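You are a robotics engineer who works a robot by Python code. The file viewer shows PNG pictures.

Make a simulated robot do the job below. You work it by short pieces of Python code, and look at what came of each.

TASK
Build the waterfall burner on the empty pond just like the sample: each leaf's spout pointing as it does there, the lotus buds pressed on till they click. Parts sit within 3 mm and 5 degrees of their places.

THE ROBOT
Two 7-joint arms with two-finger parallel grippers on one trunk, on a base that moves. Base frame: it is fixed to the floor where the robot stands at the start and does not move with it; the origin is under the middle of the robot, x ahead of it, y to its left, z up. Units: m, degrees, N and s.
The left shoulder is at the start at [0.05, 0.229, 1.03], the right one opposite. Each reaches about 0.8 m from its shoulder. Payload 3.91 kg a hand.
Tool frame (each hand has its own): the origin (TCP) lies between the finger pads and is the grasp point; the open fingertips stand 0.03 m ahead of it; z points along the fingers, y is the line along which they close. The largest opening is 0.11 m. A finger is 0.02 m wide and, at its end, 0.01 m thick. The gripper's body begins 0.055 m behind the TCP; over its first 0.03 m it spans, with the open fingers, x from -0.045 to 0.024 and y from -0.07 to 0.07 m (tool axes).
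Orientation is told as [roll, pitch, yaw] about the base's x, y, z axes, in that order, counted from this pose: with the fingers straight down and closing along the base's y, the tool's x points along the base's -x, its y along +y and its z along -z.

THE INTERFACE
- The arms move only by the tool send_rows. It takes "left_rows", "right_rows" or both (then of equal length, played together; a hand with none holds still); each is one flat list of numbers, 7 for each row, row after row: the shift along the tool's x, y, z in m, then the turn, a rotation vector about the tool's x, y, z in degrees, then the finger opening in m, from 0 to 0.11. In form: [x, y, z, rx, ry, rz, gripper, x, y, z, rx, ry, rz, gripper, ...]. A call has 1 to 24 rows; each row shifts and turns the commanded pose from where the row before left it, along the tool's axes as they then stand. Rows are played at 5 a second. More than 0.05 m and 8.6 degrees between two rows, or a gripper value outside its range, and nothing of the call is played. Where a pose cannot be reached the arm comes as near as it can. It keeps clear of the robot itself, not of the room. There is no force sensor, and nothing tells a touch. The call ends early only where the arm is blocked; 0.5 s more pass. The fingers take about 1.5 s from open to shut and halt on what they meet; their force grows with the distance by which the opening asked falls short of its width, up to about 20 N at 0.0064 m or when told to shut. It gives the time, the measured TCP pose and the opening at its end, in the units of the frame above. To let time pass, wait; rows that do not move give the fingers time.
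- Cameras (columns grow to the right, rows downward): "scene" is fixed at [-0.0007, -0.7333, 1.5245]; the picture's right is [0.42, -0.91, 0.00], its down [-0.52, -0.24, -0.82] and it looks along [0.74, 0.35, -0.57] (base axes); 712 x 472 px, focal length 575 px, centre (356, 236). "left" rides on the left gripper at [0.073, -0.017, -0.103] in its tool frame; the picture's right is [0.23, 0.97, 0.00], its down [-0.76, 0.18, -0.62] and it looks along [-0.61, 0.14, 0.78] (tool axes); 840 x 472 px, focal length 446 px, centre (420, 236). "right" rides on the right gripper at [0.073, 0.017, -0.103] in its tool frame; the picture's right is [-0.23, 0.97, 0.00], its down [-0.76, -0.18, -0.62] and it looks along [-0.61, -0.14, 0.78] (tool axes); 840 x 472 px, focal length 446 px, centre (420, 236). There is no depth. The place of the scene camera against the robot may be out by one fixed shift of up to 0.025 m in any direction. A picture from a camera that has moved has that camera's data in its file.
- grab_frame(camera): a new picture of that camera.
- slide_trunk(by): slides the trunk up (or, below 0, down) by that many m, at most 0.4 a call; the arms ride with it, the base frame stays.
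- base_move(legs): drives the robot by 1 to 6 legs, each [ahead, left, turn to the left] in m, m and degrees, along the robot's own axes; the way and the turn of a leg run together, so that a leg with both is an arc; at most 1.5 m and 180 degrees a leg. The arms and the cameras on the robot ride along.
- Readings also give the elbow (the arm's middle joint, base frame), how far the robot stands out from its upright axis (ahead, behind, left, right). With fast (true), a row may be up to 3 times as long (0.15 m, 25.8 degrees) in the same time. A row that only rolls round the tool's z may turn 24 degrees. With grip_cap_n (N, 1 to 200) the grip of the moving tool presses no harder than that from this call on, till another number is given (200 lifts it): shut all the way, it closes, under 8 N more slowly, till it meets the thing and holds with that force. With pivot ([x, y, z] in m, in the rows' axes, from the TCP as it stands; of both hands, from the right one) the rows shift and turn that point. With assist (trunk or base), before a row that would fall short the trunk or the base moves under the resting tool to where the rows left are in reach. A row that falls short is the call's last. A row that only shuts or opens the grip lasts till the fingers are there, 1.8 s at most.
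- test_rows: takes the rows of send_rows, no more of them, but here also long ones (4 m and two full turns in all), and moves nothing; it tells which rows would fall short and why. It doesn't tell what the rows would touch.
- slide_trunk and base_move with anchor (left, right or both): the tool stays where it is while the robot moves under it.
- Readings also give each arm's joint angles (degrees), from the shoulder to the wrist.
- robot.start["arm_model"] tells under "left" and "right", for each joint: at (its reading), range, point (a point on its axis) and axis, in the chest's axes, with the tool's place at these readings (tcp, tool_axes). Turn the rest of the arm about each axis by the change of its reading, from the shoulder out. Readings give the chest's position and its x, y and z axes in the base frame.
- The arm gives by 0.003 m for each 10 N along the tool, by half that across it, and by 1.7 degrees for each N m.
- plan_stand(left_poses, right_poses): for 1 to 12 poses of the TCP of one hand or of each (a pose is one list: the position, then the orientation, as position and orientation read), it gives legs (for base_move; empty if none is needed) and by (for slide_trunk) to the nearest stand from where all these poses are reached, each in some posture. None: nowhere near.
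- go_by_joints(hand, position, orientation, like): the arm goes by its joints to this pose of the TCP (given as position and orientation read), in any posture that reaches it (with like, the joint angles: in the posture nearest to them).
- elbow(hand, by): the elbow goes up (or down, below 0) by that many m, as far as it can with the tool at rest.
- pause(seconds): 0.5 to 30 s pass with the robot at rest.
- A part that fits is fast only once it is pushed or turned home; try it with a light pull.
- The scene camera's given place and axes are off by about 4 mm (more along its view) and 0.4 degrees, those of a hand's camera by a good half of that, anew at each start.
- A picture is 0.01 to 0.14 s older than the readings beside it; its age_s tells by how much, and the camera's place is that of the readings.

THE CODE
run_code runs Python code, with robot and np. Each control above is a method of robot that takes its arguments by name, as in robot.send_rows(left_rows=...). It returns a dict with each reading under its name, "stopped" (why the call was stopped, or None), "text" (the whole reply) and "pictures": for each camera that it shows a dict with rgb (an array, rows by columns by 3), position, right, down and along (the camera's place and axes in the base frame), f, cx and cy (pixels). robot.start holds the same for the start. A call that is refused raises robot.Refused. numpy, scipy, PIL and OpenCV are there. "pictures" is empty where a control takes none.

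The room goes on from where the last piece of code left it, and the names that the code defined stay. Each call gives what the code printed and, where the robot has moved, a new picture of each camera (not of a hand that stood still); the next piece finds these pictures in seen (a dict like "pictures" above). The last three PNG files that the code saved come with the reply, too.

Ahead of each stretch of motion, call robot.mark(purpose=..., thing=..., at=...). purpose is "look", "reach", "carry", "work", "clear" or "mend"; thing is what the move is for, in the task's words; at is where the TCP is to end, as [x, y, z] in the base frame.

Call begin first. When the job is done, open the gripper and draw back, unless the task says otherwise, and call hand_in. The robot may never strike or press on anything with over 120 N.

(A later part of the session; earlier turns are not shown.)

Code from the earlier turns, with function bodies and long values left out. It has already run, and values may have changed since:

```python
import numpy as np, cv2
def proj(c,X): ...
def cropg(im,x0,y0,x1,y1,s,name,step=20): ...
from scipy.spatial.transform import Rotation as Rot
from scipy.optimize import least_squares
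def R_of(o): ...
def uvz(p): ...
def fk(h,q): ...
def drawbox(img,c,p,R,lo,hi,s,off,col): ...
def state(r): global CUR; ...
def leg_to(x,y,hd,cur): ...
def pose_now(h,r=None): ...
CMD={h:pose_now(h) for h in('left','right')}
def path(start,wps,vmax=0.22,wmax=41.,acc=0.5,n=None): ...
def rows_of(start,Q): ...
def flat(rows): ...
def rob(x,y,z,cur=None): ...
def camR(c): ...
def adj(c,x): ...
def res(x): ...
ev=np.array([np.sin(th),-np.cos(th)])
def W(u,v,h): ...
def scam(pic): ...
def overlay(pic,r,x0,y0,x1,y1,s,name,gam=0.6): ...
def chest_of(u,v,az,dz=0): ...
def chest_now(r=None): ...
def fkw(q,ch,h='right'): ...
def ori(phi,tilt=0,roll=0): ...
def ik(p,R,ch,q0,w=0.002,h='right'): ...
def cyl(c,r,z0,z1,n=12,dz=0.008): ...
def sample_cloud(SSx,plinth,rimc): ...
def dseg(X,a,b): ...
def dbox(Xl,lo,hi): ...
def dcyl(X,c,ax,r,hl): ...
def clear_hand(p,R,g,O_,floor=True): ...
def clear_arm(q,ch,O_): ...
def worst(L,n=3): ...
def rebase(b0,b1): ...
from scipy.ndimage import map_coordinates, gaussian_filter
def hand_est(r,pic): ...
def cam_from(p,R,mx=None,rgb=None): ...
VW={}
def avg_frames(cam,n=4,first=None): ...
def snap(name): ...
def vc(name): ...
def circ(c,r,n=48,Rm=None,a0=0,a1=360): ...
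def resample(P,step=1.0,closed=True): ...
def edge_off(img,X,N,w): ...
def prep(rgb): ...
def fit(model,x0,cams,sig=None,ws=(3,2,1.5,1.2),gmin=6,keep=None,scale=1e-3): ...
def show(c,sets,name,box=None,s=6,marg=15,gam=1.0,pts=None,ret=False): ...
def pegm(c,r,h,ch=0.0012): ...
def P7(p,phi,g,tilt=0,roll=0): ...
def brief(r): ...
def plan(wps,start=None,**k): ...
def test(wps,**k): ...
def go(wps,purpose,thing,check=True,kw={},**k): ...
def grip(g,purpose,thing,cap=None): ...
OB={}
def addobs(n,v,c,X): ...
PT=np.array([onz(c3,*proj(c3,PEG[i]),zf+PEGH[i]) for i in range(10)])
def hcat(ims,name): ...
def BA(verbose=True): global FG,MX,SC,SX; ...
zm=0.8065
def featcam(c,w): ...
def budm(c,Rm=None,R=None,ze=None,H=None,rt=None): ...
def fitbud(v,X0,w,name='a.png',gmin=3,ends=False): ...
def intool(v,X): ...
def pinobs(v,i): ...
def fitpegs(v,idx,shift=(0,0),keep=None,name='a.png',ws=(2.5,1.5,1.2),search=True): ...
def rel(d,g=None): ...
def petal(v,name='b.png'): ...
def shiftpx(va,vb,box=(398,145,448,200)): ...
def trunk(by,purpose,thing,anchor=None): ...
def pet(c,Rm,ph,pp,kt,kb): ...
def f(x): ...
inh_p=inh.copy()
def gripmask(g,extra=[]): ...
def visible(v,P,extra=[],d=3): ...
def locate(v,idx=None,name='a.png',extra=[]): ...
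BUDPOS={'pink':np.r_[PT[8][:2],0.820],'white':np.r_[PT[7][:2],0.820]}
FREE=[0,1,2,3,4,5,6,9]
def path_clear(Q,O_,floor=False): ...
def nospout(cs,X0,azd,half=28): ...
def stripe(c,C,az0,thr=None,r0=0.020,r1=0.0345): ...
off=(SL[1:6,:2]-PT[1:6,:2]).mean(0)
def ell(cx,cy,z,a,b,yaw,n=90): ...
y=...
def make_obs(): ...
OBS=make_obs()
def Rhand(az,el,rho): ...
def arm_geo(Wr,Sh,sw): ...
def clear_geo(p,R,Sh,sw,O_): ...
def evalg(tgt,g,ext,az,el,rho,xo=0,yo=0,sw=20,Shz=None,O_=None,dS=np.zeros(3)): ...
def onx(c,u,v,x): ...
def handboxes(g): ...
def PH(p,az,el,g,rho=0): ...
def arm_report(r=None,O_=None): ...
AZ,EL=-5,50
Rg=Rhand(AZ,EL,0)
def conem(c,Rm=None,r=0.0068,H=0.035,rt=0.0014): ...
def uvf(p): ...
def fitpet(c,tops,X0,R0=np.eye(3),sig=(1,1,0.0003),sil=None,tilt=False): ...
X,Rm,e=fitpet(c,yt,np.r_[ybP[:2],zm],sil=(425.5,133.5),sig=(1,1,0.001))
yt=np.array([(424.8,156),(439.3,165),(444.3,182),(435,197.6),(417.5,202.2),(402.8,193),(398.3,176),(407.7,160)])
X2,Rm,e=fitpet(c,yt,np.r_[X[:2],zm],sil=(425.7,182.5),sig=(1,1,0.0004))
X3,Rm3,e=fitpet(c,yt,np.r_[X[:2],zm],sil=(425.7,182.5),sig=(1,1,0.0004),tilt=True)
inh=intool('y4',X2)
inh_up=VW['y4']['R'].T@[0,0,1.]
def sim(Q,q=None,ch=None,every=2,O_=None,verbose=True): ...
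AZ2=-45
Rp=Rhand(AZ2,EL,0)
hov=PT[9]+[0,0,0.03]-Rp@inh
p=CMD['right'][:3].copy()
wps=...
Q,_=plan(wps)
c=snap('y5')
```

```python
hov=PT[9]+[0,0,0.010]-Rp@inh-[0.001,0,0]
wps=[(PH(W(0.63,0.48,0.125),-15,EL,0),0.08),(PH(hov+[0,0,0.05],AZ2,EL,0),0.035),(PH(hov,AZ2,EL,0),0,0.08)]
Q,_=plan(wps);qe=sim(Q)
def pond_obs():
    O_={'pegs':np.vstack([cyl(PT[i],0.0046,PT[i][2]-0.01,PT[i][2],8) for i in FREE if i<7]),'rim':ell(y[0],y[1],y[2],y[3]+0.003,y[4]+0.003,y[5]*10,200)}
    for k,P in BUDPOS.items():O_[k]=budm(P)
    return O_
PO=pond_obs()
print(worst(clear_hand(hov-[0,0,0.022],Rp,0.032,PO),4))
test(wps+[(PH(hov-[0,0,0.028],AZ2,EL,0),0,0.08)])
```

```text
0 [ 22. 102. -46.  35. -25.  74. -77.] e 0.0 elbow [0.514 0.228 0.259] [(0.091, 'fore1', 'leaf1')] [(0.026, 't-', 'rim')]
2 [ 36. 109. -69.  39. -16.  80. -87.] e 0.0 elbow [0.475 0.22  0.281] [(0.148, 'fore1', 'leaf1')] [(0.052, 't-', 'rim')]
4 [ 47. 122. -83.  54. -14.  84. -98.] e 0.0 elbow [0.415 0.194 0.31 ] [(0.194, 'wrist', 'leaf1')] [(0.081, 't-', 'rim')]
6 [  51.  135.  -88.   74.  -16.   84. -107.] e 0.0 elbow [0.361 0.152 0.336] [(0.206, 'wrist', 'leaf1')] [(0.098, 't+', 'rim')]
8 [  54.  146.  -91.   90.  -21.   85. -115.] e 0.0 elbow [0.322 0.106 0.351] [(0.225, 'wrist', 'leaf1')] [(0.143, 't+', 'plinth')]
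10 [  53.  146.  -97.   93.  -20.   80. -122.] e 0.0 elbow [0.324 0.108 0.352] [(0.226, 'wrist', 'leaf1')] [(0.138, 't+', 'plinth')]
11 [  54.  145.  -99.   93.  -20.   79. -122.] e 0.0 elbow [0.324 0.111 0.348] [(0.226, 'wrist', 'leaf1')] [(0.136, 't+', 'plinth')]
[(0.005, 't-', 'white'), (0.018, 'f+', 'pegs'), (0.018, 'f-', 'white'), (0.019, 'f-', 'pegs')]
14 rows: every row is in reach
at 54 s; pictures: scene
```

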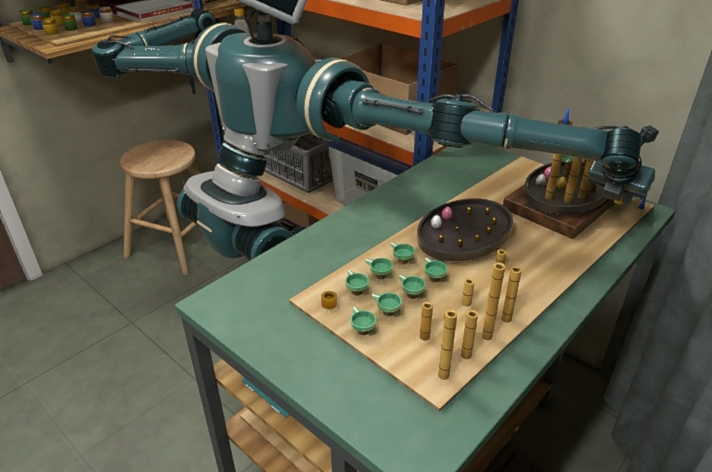

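```python
AZ2=-68;Rp=Rhand(AZ2,EL,0);hov=PT[9]+[0,0,0.010]-Rp@inh-[0.001,0,0]
wps=[(PH(W(0.63,0.47,0.125),-20,EL,0),0.08),(PH(hov+[0,0,0.05],AZ2,EL,0),0.035),(PH(hov,AZ2,EL,0),0,0.08)]
Q,_=plan(wps);qe=sim(Q,every=4);print(worst(clear_hand(hov-[0,0,0.022],Rp,0.032,PO),3))
if test(wps+[(PH(hov-[0,0,0.028],AZ2,EL,0),0,0.08)]):
    r=go(wps,'carry','yellow lotus bud')
    c=snap('y6');print(shiftpx('y5','y6',(402,152,450,208)))
    locate('y6')
    Xb=VW['y6']['p']+VW['y6']['R']@inh;print('offset mm',np.round((PT[9]-Xb)*1000,2),VW['y6']['R']@inh_up)
    cropg((255*(c['rgb']/255.)**0.7).astype(np.uint8),360,120,490,240,8,'b.png',10)
```

```text
0 [ 22. 102. -46.  35. -26.  74. -77.] e 0.0 elbow [0.514 0.229 0.259] [(0.09, 'fore1', 'leaf1')] [(0.025, 't-', 'rim')]
4 [  45.  117.  -80.   47.  -15.   90. -103.] e 0.0 elbow [0.435 0.205 0.298] [(0.189, 'wrist', 'leaf1')] [(0.076, 't+', 'plinth')]
8 [  51.  135.  -86.   77.  -24.   96. -125.] e 0.0 elbow [0.362 0.151 0.338] [(0.188, 'wrist', 'leaf1')] [(0.129, 'cam', 'leaf1')]
12 [  55.  138.  -94.   87.  -30.   92. -133.] e 0.0 elbow [0.344 0.142 0.329] [(0.183, 'wrist', 'leaf1')] [(0.137, 't+', 'plinth')]
[(0.006, 't-', 'white'), (0.019, 'f-', 'pegs'), (0.023, 't-', 'pegs')]
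15 rows: every row is in reach
13 rows: every row is in reach
t 57.1 stopped None | uvh [0.518 0.275 0.067] err mm [ 0.6  0.  -0.4] deg [ 0.15 -0.13 -0.2 ] grip 0.0215
   q [55.1, 137.7, -93.6, 87.6, -29.8, 91.8, -133.0] elbow [0.343 0.145 0.33 ] chest z 1.0137
(array([0.07, 0.34]), 0.62)
y6 4 d mm [ 0.11 -0.88] [ 4.61 14.3 ] 0.23 114
y6 5 d mm [ 0.72 -1.19] [ 4.61 15.08] 0.21 128
y6 6 d mm [ 0.44 -1.39] [ 4.6  13.82] 0.25 113
y6 9 d mm [ 2.84 -0.03] [2.76 8.01] 0.24 24
pose corr mm [-1.26  0.97  0.69] cost 47.2 track err [0.5 1.3 0.3]
offset mm [  0.46  -1.35 -10.32] [-0.00986792 -0.00173251  0.99994981]
at 57 s; pictures: scene, right, a.png, b.png
```

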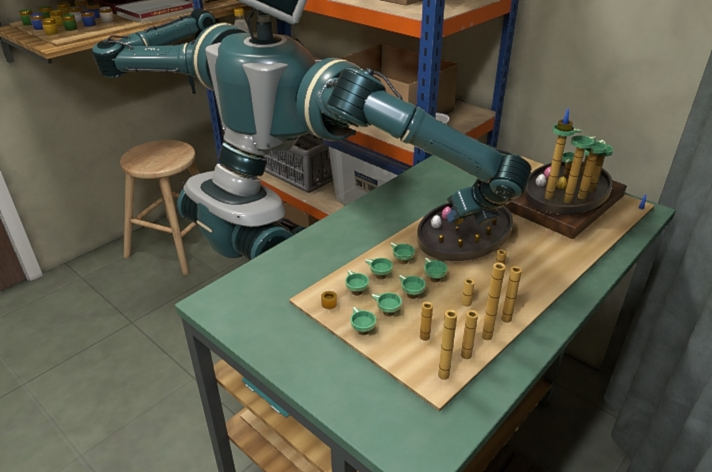

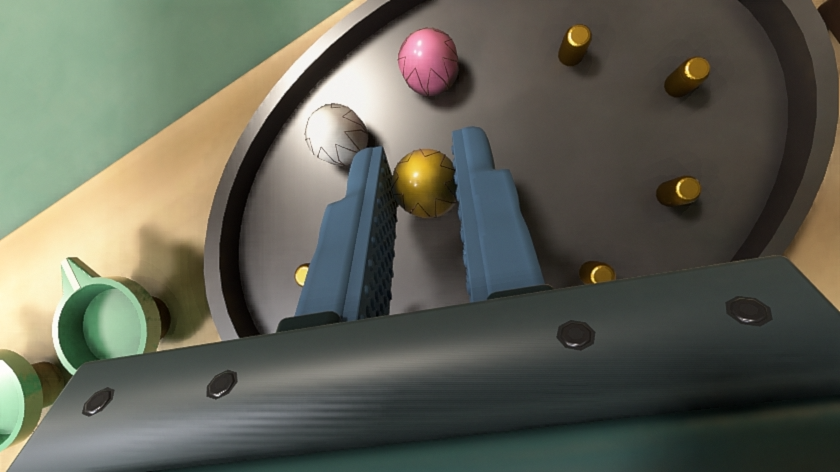

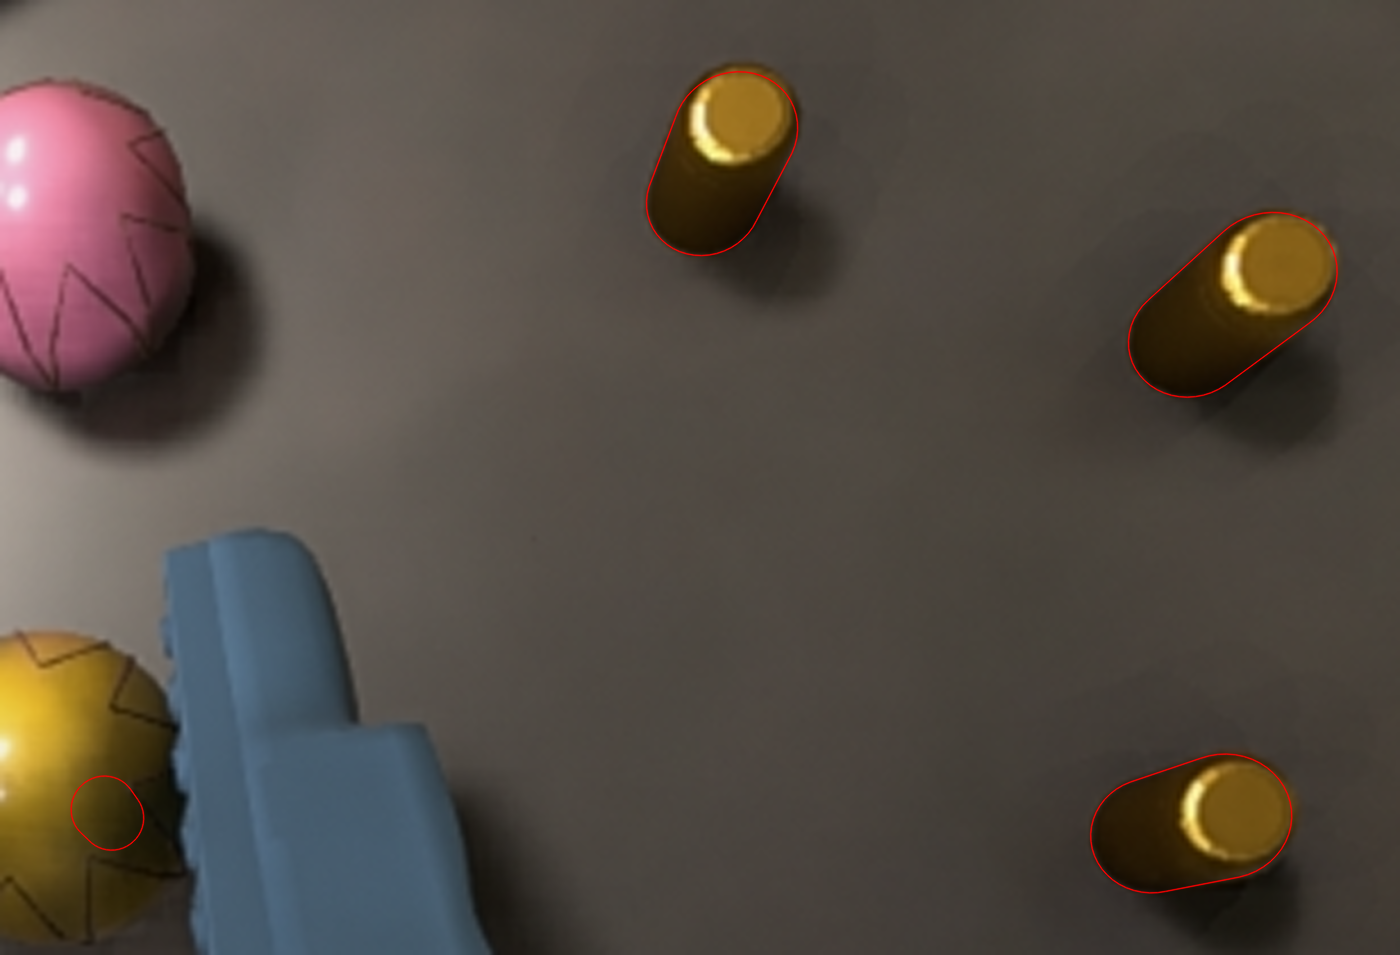

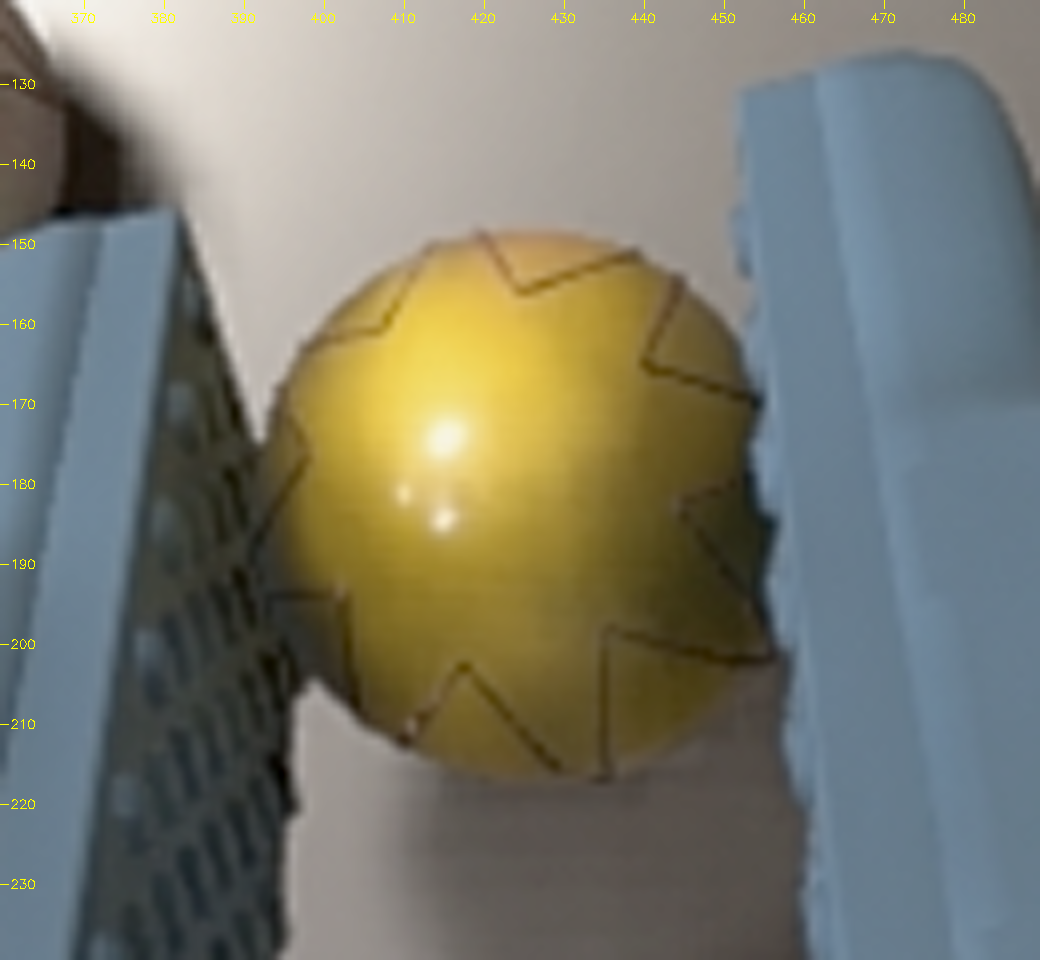

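```python
OB['peg9'].pop('y6')
def pegm2(c,r,h,rt,th):return np.vstack([circ([c[0],c[1],c[2]-h],r),circ([c[0],c[1],c[2]-th],r),circ(c,rt)])
for v,i in [('w4',6),('v9',6),('v9',0),('y6',5),('y6',4),('y6',6),('v4',5),('v4',6)]:
    c=vc(v);P=PT[i]
    x,e,n=fit(lambda x:[pegm2([x[0],x[1],P[2]],x[2],x[3],x[4],x[5])],[P[0],P[1],0.0046,0.0158,0.0033,0.0028],c,sig=[.01,.01,.001,.002,.001,.002],ws=(3,2,1.5,1.2));print(v,i,np.round((x[:2]-P[:2])*1000,2),np.round(x[2:]*1000,2),round(e,2))
```

```text
w4 6 [ 0.08 -0.1 ] [ 4.68 15.82  3.61  2.96] 0.12
v9 6 [0.03 0.04] [ 4.67 15.8   3.73  4.17] 0.14
v9 0 [-0.13 -0.07] [ 4.64 15.99  3.42  2.62] 0.11
y6 5 [ 0.42 -0.14] [ 4.72 15.93  3.57  8.72] 0.13
y6 4 [-0.23 -0.25] [ 4.71 15.75  3.6  10.23] 0.11
y6 6 [-0.    0.03] [ 4.76 14.76  3.64  7.36] 0.16
v4 5 [-0.07  0.04] [ 4.63 15.85  3.3   2.78] 0.08
v4 6 [-0.05 -0.07] [ 4.55 15.9   3.14  2.02] 0.08
at 57 s; pictures: none, as the robot has not moved
```

```python
def pegm(c,r,h,ch=None):
    if r>0.004:return pegm2(c,r,h,r-0.0012,0.003)
    return pegm2(c,r,h,r-0.001,0.0013)
PEGR=[0.00465]*7+[0.00275]*3;PEGH=[0.01585]*7+[0.008]*3
import io,contextlib
def quiet(f,*a,**k):
    with contextlib.redirect_stdout(io.StringIO()):return f(*a,**k)
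for v in ['v3','v4','v6','v7','v8','v9','w3','w4','y6']:
    idx=[i for i in range(7) if v in OB['peg%d'%i]];quiet(fitpegs,v,idx,name='a.png' if v=='y6' else None,search=False,ws=(3,2,1.5,1.2))
BA();print(np.round(PT,4));print(np.linalg.norm(np.diff(PT[:7,:2],axis=0),axis=1))
for v in ['y2','y3','y4']:pass
c=vc('y4');X2,Rm,e=fitpet(c,yt,np.r_[X[:2],zm],sil=(425.7,182.5),sig=(1,1,0.0004));X3,Rm3,e=fitpet(c,yt,np.r_[X[:2],zm],sil=(425.7,182.5),sig=(1,1,0.0004),tilt=True)
inh=intool('y4',0.5*(X2+X3));print(np.round(inh*1000,1))
Xb=VW['y6']['p']+VW['y6']['R']@inh;print('offset mm',np.round((PT[9]-Xb)*1000,2))
for v in ['v9']:print(v,np.round((PT[8]-VW[v]['p']-VW[v]['R']@inh_p)*1000,2))
```

```text
cost 28.3 mount [-1.48 -0.86  1.73 -2.86  1.55 -0.18] sd [0.31 0.45 0.73 1.84 1.73 1.32] fing [ 1.01 -0.32 -0.45] pegmid 0.8302 0.0007
{'v7': [0.4, 0.1, 0.8], 'v8': [0.8, -0.2, 0.2], 'v9': [0.5, -0.2, -0.7], 'w3': [-0.4, 0.2, 0.0], 'w4': [-0.7, 0.3, -0.2], 'y6': [-0.6, 0.4, -0.3]}
[[ 0.9521 -0.4851  0.8382]
 [ 0.9543 -0.5252  0.8381]
 [ 0.9847 -0.5514  0.8381]
 [ 1.0221 -0.5661  0.8382]
 [ 1.0619 -0.5678  0.8382]
 [ 1.0944 -0.5444  0.8382]
 [ 1.0805 -0.5068  0.8381]
 [ 1.0004 -0.4581  0.8304]
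 [ 1.0433 -0.4683  0.8304]
 [ 1.0078 -0.5023  0.8304]]
[0.04011174 0.04012416 0.04015555 0.03987019 0.04004791 0.04012629]
[-11.6  -0.2  33.6]
offset mm [-0.13 -1.7  -9.44]
v9 [ 0.09 -0.36 10.12]
at 57 s; pictures: a.png
```

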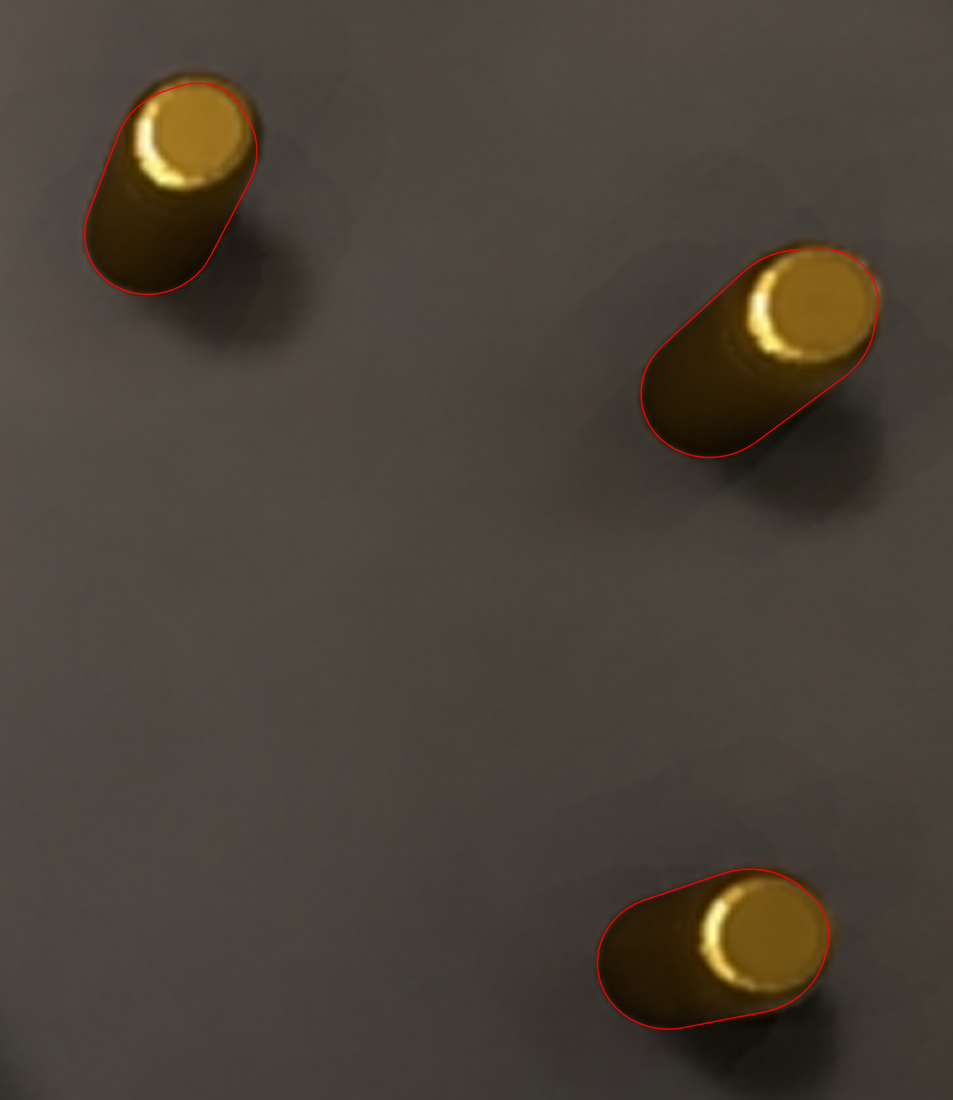

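```python
FREE=[0,1,2,3,4,5,6]
r=go([(rel([-0.0001,-0.0014,-0.008]),0,0.04)],'carry','yellow lotus bud')
c=snap('y7');locate('y7',name=None)
Xb=VW['y7']['p']+VW['y7']['R']@inh;print('offset mm',np.round((PT[9]-Xb)*1000,2))
```

```text
2 rows: every row is in reach
t 57.9 stopped None | uvh [0.519 0.276 0.059] err mm [ 1.1  0.  -0.2] deg [ 0.13 -0.01 -0.34] grip 0.0215
   q [55.7, 136.8, -94.7, 87.0, -30.2, 91.1, -133.5] elbow [0.343 0.146 0.322] chest z 1.0137
y7 4 d mm [0.43 0.04] [ 4.7 15.8] 0.15 123
y7 5 d mm [ 0.69 -0.02] [ 4.68 15.94] 0.15 132
y7 6 d mm [0.76 0.09] [ 4.67 15.74] 0.16 124
pose corr mm [-0.48 -0.11 -0.32] cost 2.9 track err [ 0.8 -0.1 -0.4]
offset mm [ 0.43  0.58 -1.69]
at 58 s; pictures: scene, right
```

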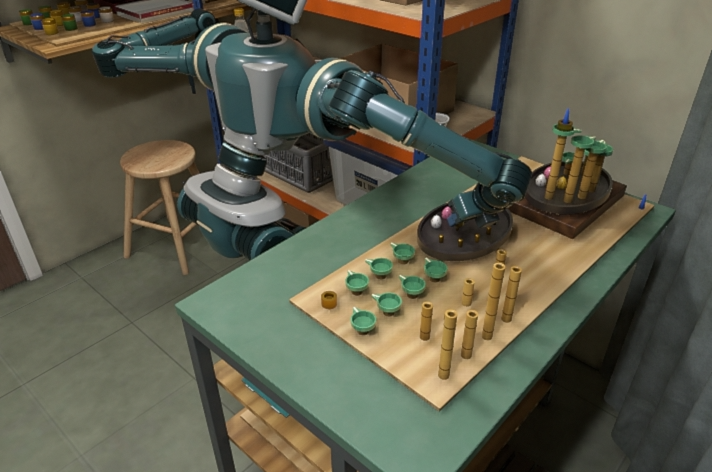

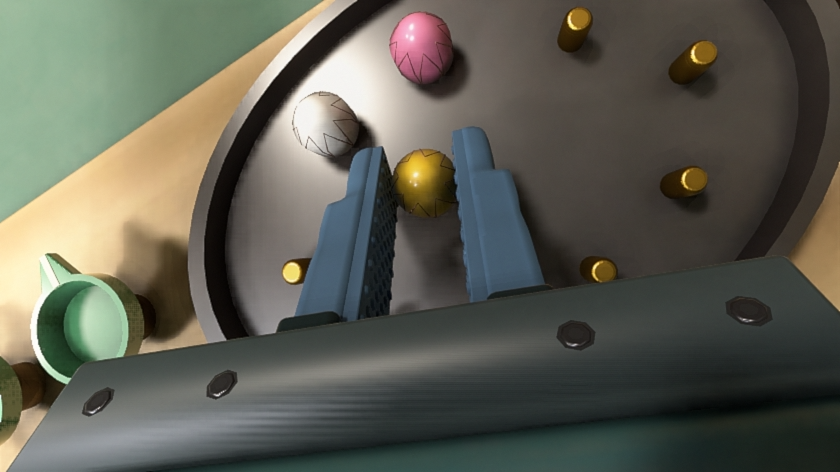

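```python
fw=np.r_[Rp[:2,2]/np.linalg.norm(Rp[:2,2]),0];d0=np.array([0.0003,0.0003,0])
r=go([(rel(d0+[0,0,-0.001]),0,0.02),(rel(d0+[0,0,-0.0118]),0,0.02),(rel(d0+[0,0,-0.0158]+0.001*fw),0,0.02)],'work','yellow lotus bud')
c=snap('y8');locate('y8',[4,5],name=None)
Xb=VW['y8']['p']+VW['y8']['R']@inh;print('offset mm',np.round((PT[9]-Xb)*1000,2),shiftpx('y7','y8',(402,152,450,208)))
cropg((255*(c['rgb']/255.)**0.7).astype(np.uint8),360,120,490,240,8,'b.png',10)
```

```text
5 rows: every row is in reach
t 59.0 stopped None | uvh [0.521 0.276 0.048] err mm [ 1.9 -1.   4.4] deg [ 0.33 -0.08 -0.17] grip 0.0215
   q [56.6, 135.8, -96.6, 86.9, -30.5, 89.8, -134.0] elbow [0.348 0.149 0.32 ] chest z 1.0133
y8 4 d mm [ 0.71 -0.68] [ 4.73 15.81] 0.13 134
y8 5 d mm [ 1.05 -0.6 ] [ 4.72 15.9 ] 0.11 154
pose corr mm [-0.49  0.46 -0.74] cost 2.9 track err [ 0.5 -0.1  3.7]
offset mm [-0.29 -0.63  9.96] (array([-0.01, -0.06]), 0.95)
at 59 s; pictures: scene, right, b.png
```

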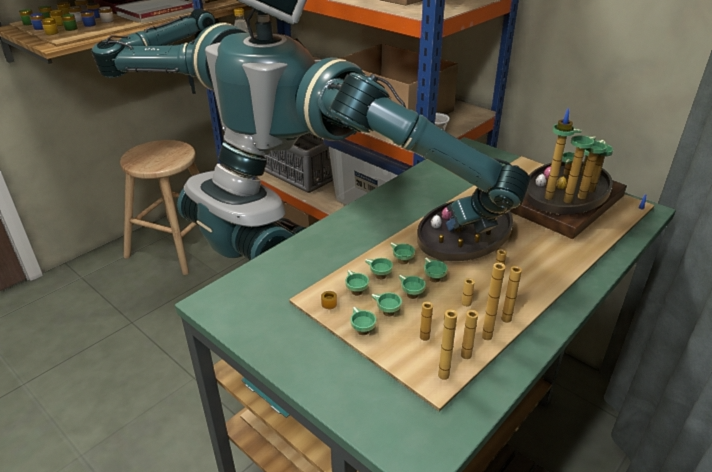

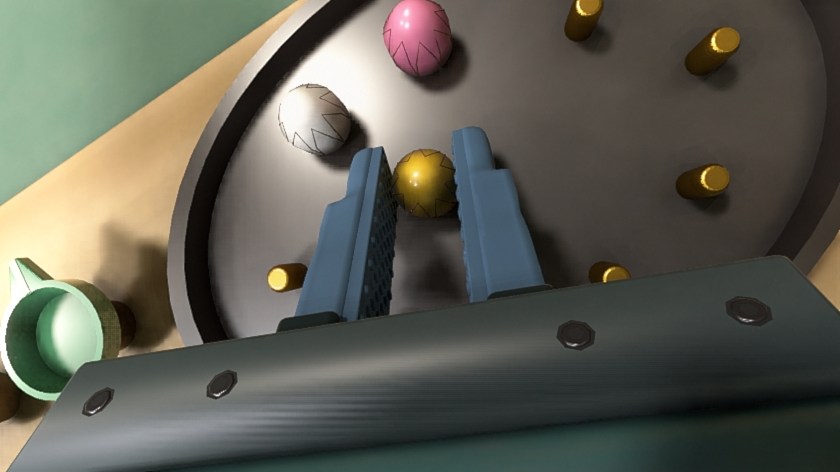

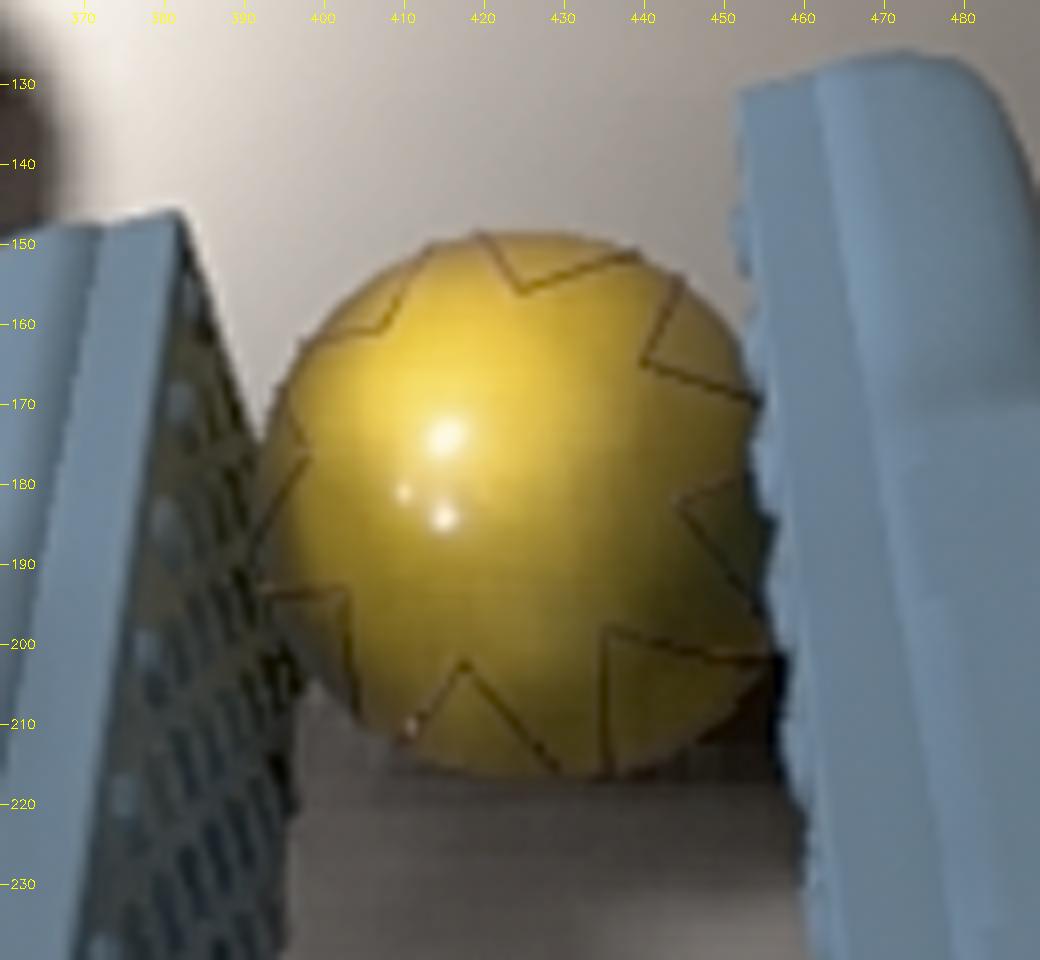

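```python
r=go([(rel(np.array([0,0,0.0038])-0.001*fw),0,0.03)],'work','yellow lotus bud')
r=go([(rel([0,0,0.005]),0,0.012)],'work','yellow lotus bud',kw=dict(grip_cap_n=3))
c=snap('y9');locate('y9',[4,5],name=None)
Xb=VW['y9']['p']+VW['y9']['R']@inh;print('offset if held',np.round((PT[9]-Xb)*1000,2),shiftpx('y8','y9',(402,152,450,208)))
X8=VW['y8']['p']+VW['y8']['R']@inh
print('expected shift if it stayed',proj(c,X8+[0,0,0.0237])-proj(vc('y8'),X8+[0,0,0.0237]))
cropg((255*(c['rgb']/255.)**0.7).astype(np.uint8),360,120,490,240,8,'b.png',10)
```

```text
1 rows: every row is in reach
t 59.5 stopped None | uvh [0.521 0.276 0.048] err mm [ 2.6 -0.4  0.6] deg [ 0.45 -0.08 -0.11] grip 0.0215
   q [56.5, 135.9, -96.4, 87.0, -30.6, 90.0, -133.9] elbow [0.348 0.149 0.32 ] chest z 1.0123
3 rows: every row is in reach
t 60.3 stopped None | uvh [0.519 0.276 0.053] err mm [ 0.9 -0.1  0.6] deg [ 0.23 -0.19  0.  ] grip 0.0216
   q [56.4, 136.3, -95.8, 86.9, -30.4, 90.6, -134.0] elbow [0.345 0.149 0.323] chest z 1.0125
y9 4 d mm [ 0.64 -0.24] [ 4.73 15.79] 0.15 127
y9 5 d mm [ 1.   -0.09] [ 4.7  15.95] 0.12 144
pose corr mm [-0.41  0.03 -0.75] cost 2.3 track err [0.1 0.1 0.1]
offset if held [ 0.69 -0.04  4.68] (array([ 1.04, -0.85]), 0.86)
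expected shift if it stayed [2.58712778 0.06279551]
at 60 s; pictures: scene, right, b.png
```

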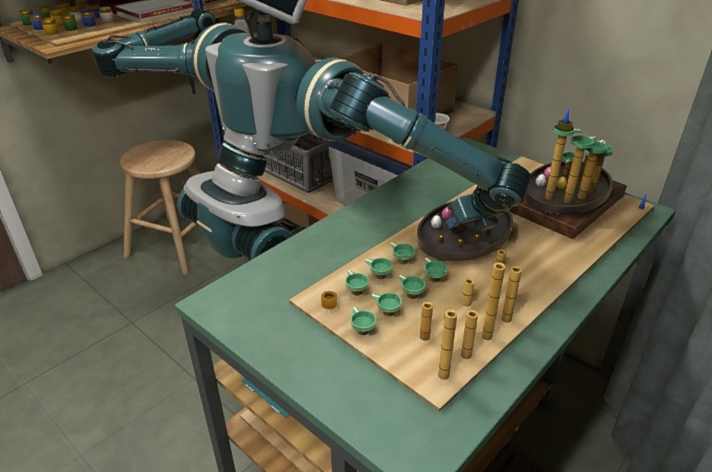

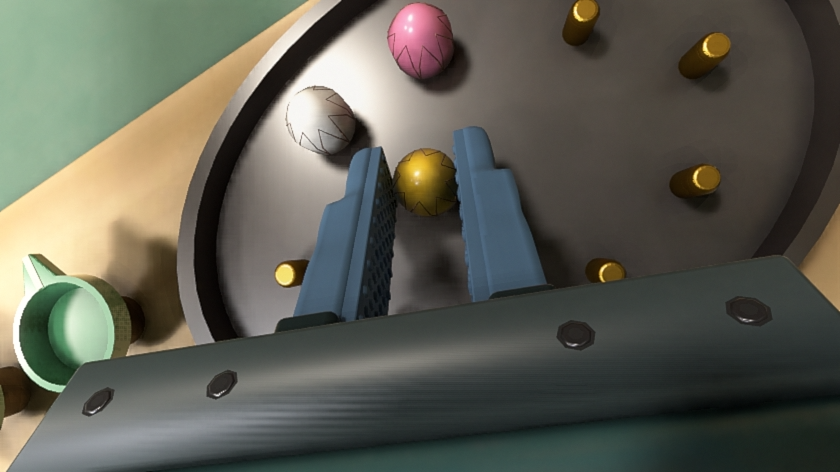

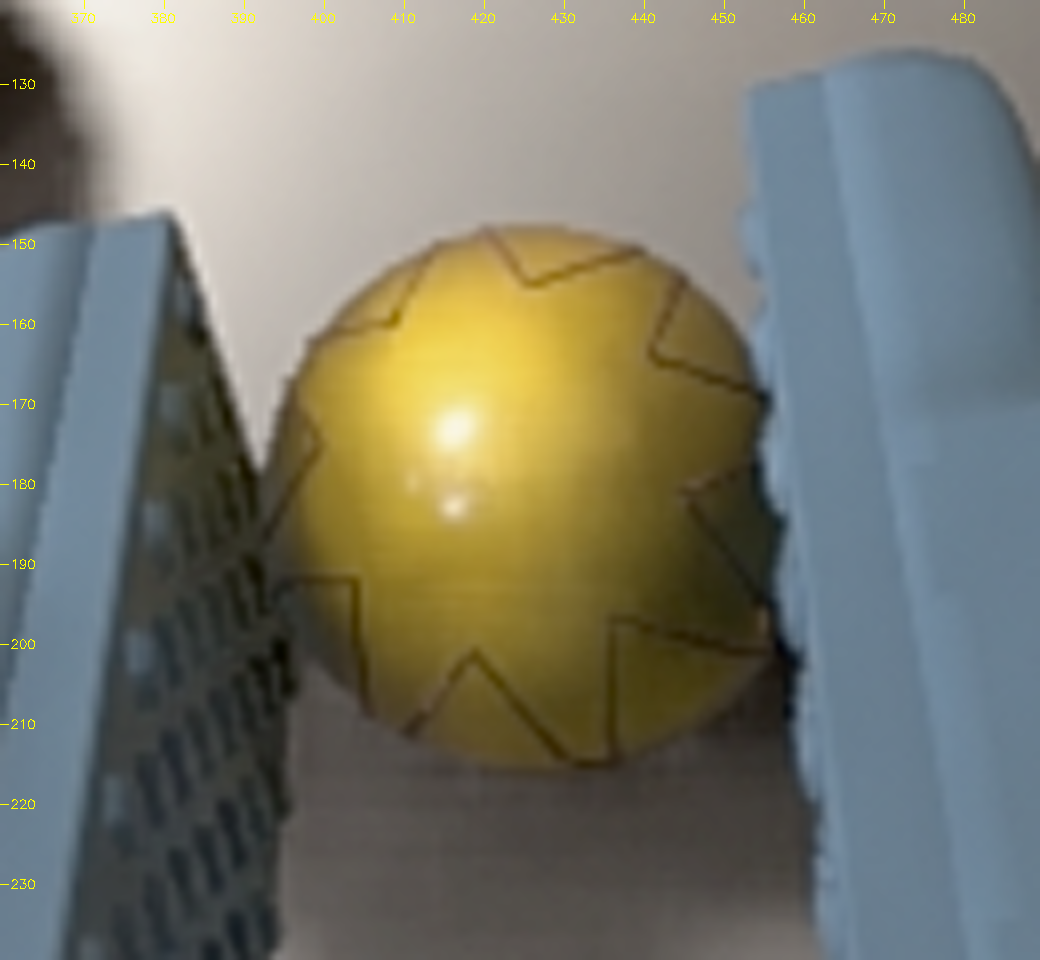

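```python
def linemap(v):
    g=np.log(VW[v]['rgb'].astype(np.float32)[...,:2].mean(2)+8);return np.clip(gaussian_filter(g,1.8)-gaussian_filter(g,0.7),0,0.25).astype(np.float32)
def simfit(va,vb,ctr,r0,r1,sh=(0,0),xlim=None):
    A,B=linemap(va),linemap(vb);Y,X=np.mgrid[0:472,0:840];d=np.hypot(X-ctr[0],Y-ctr[1]);m=(d>r0)&(d<r1)
    if xlim:m&=(X>xlim[0])&(X<xlim[1])
    xs,ys=X[m]-ctr[0],Y[m]-ctr[1];a=A[m]
    def f(z):
        b=map_coordinates(B,[ctr[1]+z[1]+(1+z[2])*ys+z[3]*xs,ctr[0]+z[0]+(1+z[2])*xs-z[3]*ys],order=3,prefilter=True);return b*z[4]-a
    s_=least_squares(f,[sh[0],sh[1],-0.01,0,1],x_scale=[1,1,.03,.03,1],diff_step=None,loss='soft_l1',f_scale=0.02);return np.round(s_.x,4)
print('yellow',simfit('y8','y9',(421.5,179),18,30,(1,-1),(398,449)))
print('yellow y7->y8',simfit('y7','y8',(421.5,179),18,30,(0,0),(398,449)))
c8,c9=vc('y8'),vc('y9')
for nm,i in(('white',7),('pink',8)):
    P=np.r_[PT[i][:2],0.8203+0.0237];a=proj(c8,P);b=proj(c9,P);dep=lambda c:(P-c['position'])@c['along']
    print(nm,simfit('y8','y9',proj(c8,P-[0,0,0.006]),0,28,b-a),'expected',b-a,dep(c8)/dep(c9)-1)
P=np.r_[PT[9][:2],0.8203+0.0237];print('yellow expected if fixed',dep(c8)/dep(c9)-1)
hcat([cv2.resize((np.clip(linemap(v)[130:230,375:475]*1200,0,255)).astype(np.uint8)[...,None].repeat(3,2),None,fx=6,fy=6) for v in('y8','y9')],'a.png')
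```

```text
yellow [ 0.9707 -0.9792 -0.0166 -0.0025  0.9631]
yellow y7->y8 [-1.000e-03 -9.110e-02 -7.000e-04 -7.000e-04  8.935e-01]
white [ 6.7422e+00  9.7440e-01 -3.5100e-02  4.2000e-03  1.0076e+00] expected [7.31770988 0.85345932] -0.03496985959095378
pink [ 3.3537e+00  4.4153e+00 -3.2400e-02  2.3000e-03  9.8440e-01] expected [3.82434053 4.56006213] -0.03689704338406807
yellow expected if fixed -0.0370140509049236
at 60 s; pictures: a.png
```

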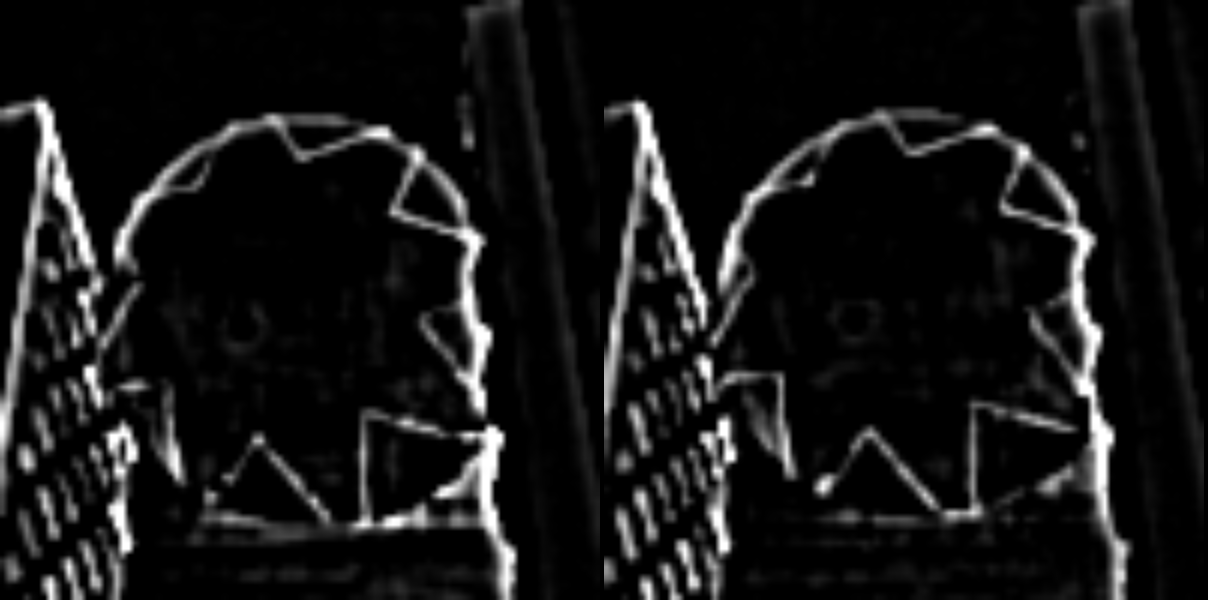

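```python
r=go([(rel([0,0,0.003]),0,0.012)],'work','yellow lotus bud')
c=snap('y10');locate('y10',[4,5],name=None)
print('hand rose',(VW['y10']['p']-VW['y9']['p'])*1000)
print('yellow',simfit('y9','y10',(422.5,178),18,30,(0.5,-0.5),(399,450)))
P=np.r_[PT[7][:2],0.8203+0.0237];print('white',simfit('y9','y10',proj(c9,P-[0,0,0.006]),0,28,proj(c,P)-proj(c9,P)))
```

```text
2 rows: every row is in reach
t 61.2 stopped None | uvh [0.519 0.276 0.055] err mm [ 0.4 -0.4  0.2] deg [ 0.28 -0.13  0.06] grip 0.0216
   q [56.1, 136.5, -95.3, 86.9, -30.3, 90.9, -133.7] elbow [0.345 0.147 0.322] chest z 1.0125
y10 4 d mm [ 0.67 -0.22] [ 4.73 15.79] 0.15 125
y10 5 d mm [ 1.05 -0.07] [ 4.71 16.01] 0.15 141
pose corr mm [-0.45  0.01 -0.75] cost 2.4 track err [0.1 0.  0.1]
hand rose [ 0.00844977 -0.09075572  2.90782453]
yellow [ 5.2000e-03  2.0000e-04  2.0000e-04 -3.0000e-04  1.0161e+00]
white [ 2.9229e+00  2.3281e+00 -2.0200e-02 -1.5000e-03  9.3620e-01]
at 61 s; pictures: scene, right
```

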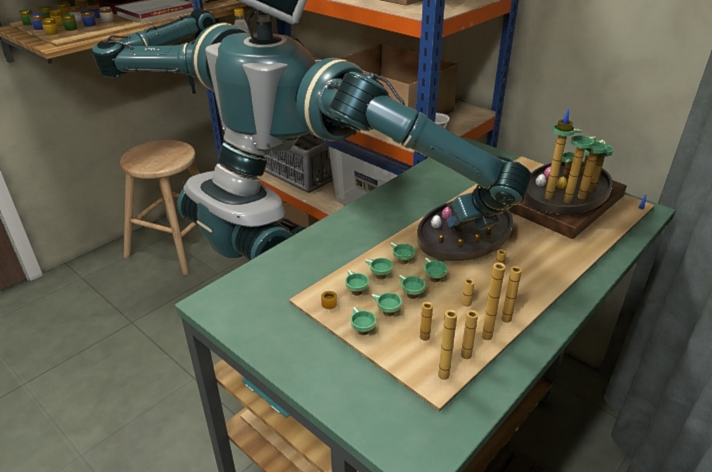

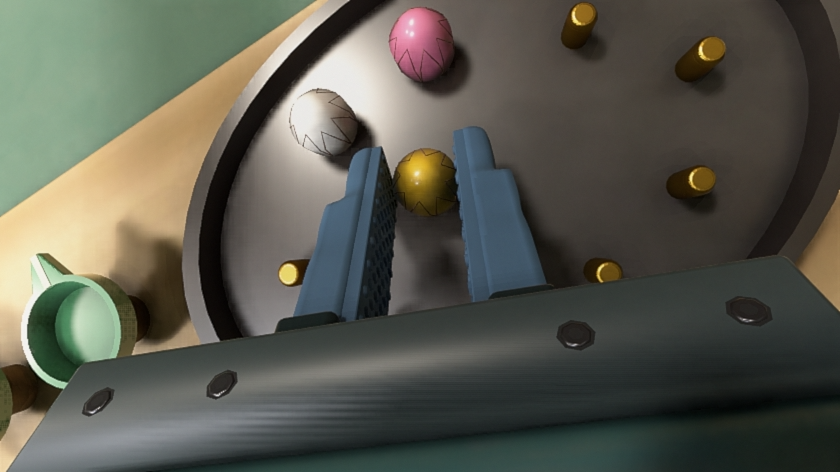

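```python
inh=inh-0.0023*inh_up
r=go([(rel([0,0,0.006]),0,0.015)],'mend','yellow lotus bud',kw=dict(grip_cap_n=200))
c=snap('y11');locate('y11',[4,5,6],name=None)
print('yellow',simfit('y10','y11',(422.5,178),18,30,(0,0),(399,450)))
Xb=VW['y11']['p']+VW['y11']['R']@inh;print('offset mm',np.round((PT[9]-Xb)*1000,2))
cropg((255*(VW['y5']['rgb']/255.)**0.6).astype(np.uint8),0,150,300,360,4.5,'a.png',10)
cropg((255*(VW['y1']['rgb']/255.)**0.8).astype(np.uint8),165,150,265,250,9,'b.png',10)
```

```text
3 rows: every row is in reach
t 62.0 stopped None | uvh [0.52  0.276 0.062] err mm [ 1.5 -0.7  0.9] deg [ 0.28 -0.13 -0.04] grip 0.021
   q [55.7, 136.8, -94.3, 86.9, -30.1, 91.5, -133.3] elbow [0.342 0.146 0.325] chest z 1.0125
y11 4 d mm [ 0.12 -0.2 ] [ 4.69 15.83] 0.17 120
y11 5 d mm [ 0.47 -0.08] [ 4.7  15.98] 0.16 131
y11 6 d mm [0.15 0.11] [ 4.68 15.25] 0.24 118
pose corr mm [ 0.06 -0.01 -0.72] cost 2.0 track err [ 1.3 -0.7 -0.3]
yellow [-0.0195 -0.0479 -0.0016  0.0016  0.989 ]
offset mm [-0.47  0.66 -1.53]
at 62 s; pictures: scene, right, a.png, b.png
```

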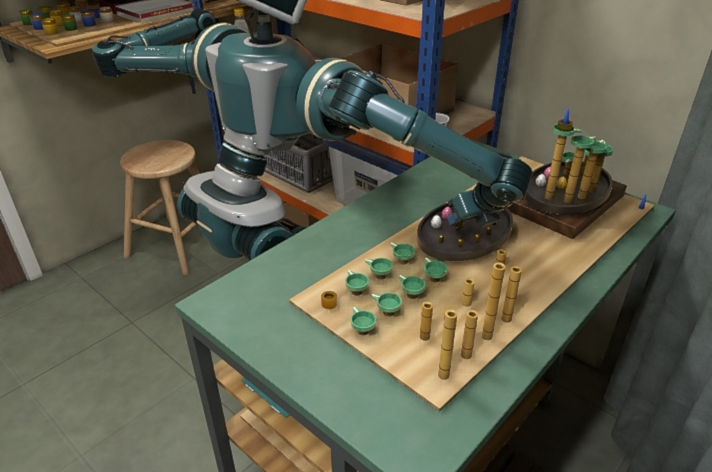

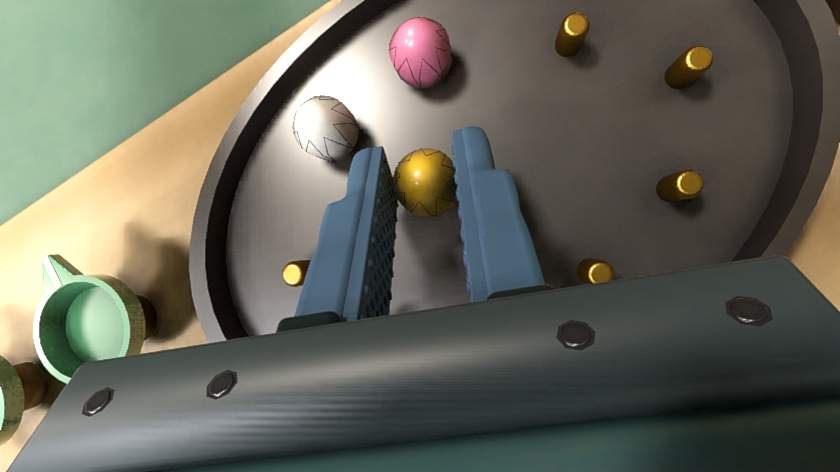

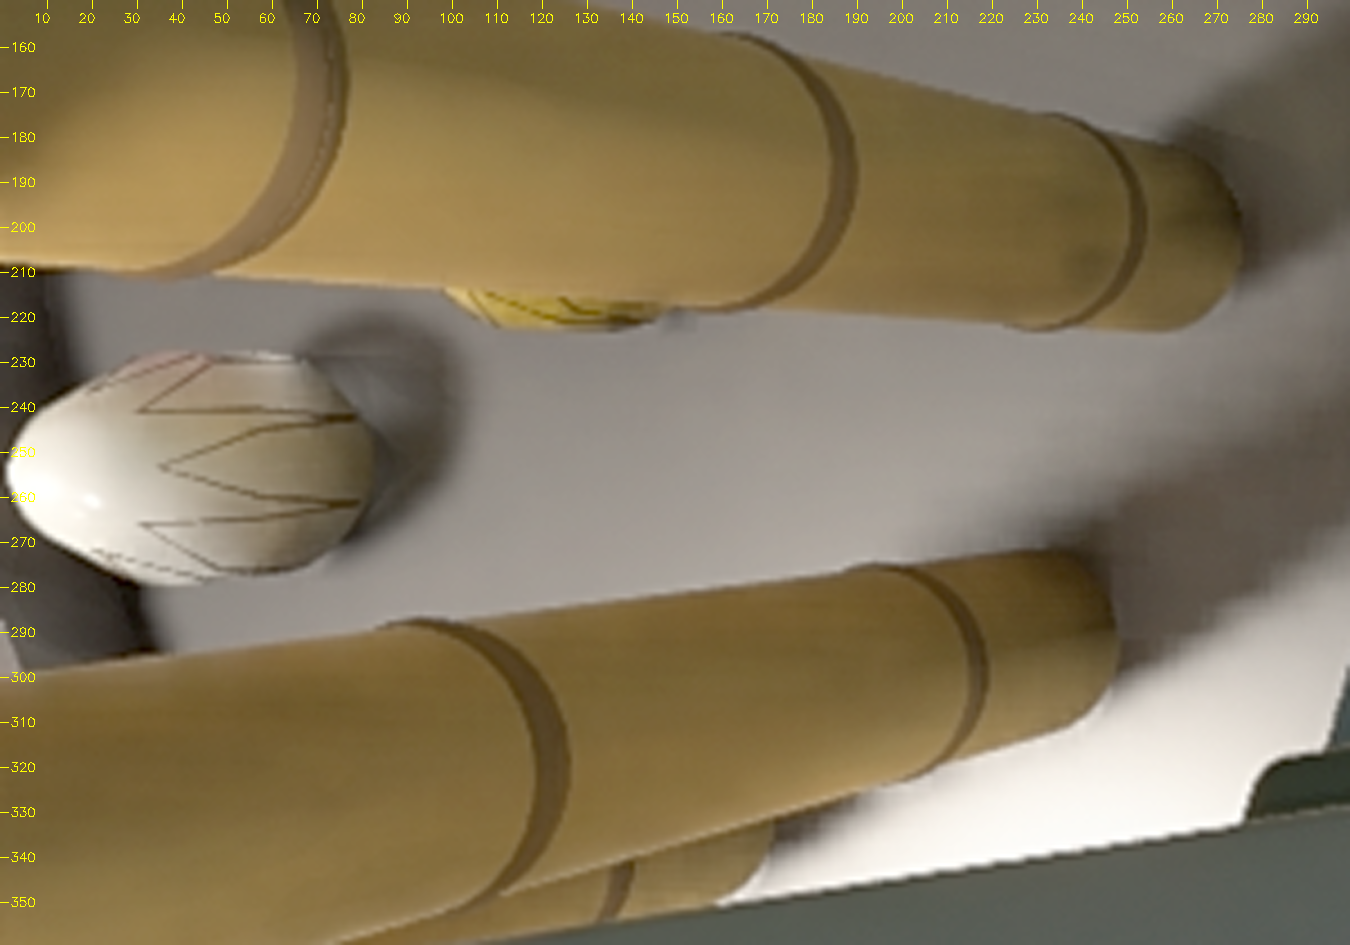

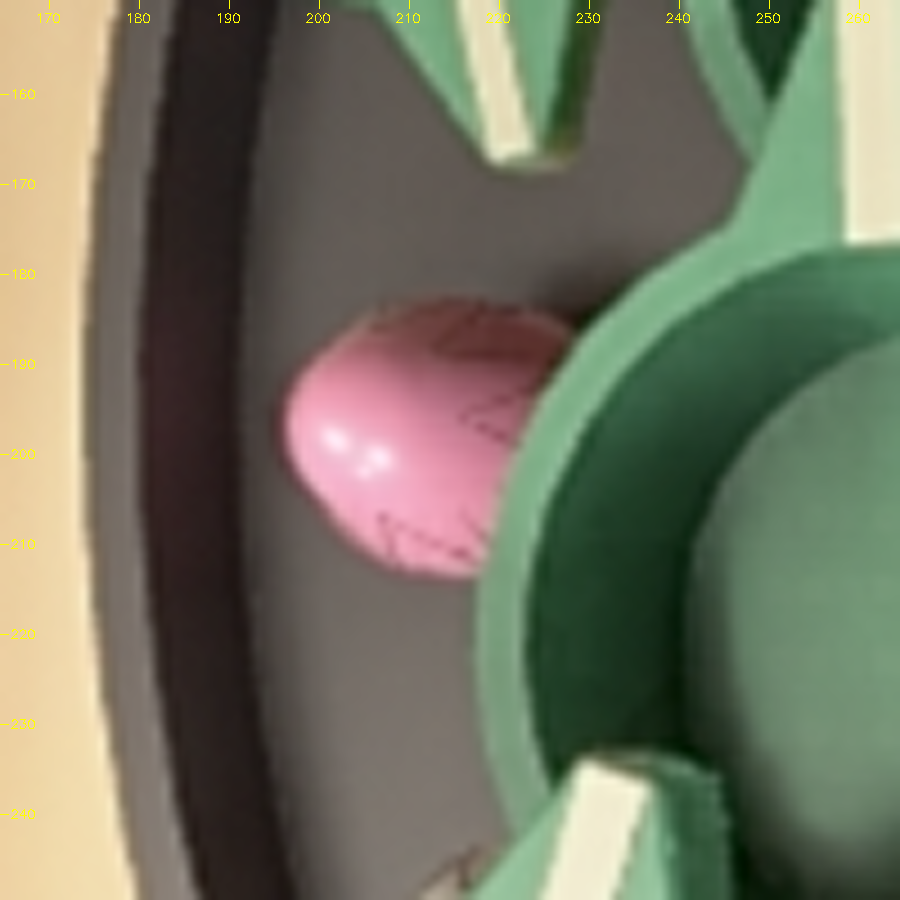

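```python
c=vc('y5');zs=zm+0.028+0.0155
def sm(x):return [np.vstack([circ([PT[i][0]+off[0]+x[0],PT[i][1]+off[1]+x[1],zs+x[2]],x[3]),circ([PT[i][0]+off[0]+x[0],PT[i][1]+off[1]+x[1],zs+x[2]+0.05],x[3])]) for i in (2,3,4)]
def kp(ci,k,X,N):return N[:,0]>-0.45
x,e,n=fit(sm,[0,0,0,0.009],c,keep=kp,ws=(6,4,2.5,1.5),gmin=3);print(np.round(x*1000,2),e,n);show(c,sm(x),'a.png',gam=0.6)
zfs=zs+x[2];wt=np.array([(20,237),(30,241),(35.5,253.3),(30.5,266),(20,272)])
Xs,_,e=fitpet(c,wt,np.r_[PT[7][:2]+off+x[:2],zfs],sig=(0.0002,0.0002,0.01));print('sample white bottom over floor',(Xs[2]-zfs)*1000,e)
cropg(VW['y6']['rgb'],295,15,475,180,6.5,'b.png',10)
cropg(VW['w4']['rgb'],510,90,605,185,8,'c.png',10)
```

```text
[ 0.03 -0.13  2.72  8.98] 0.3482782732774581 555
sample white bottom over floor -3.1591766795459053 4.297984749355692
at 62 s; pictures: a.png, b.png, c.png
```

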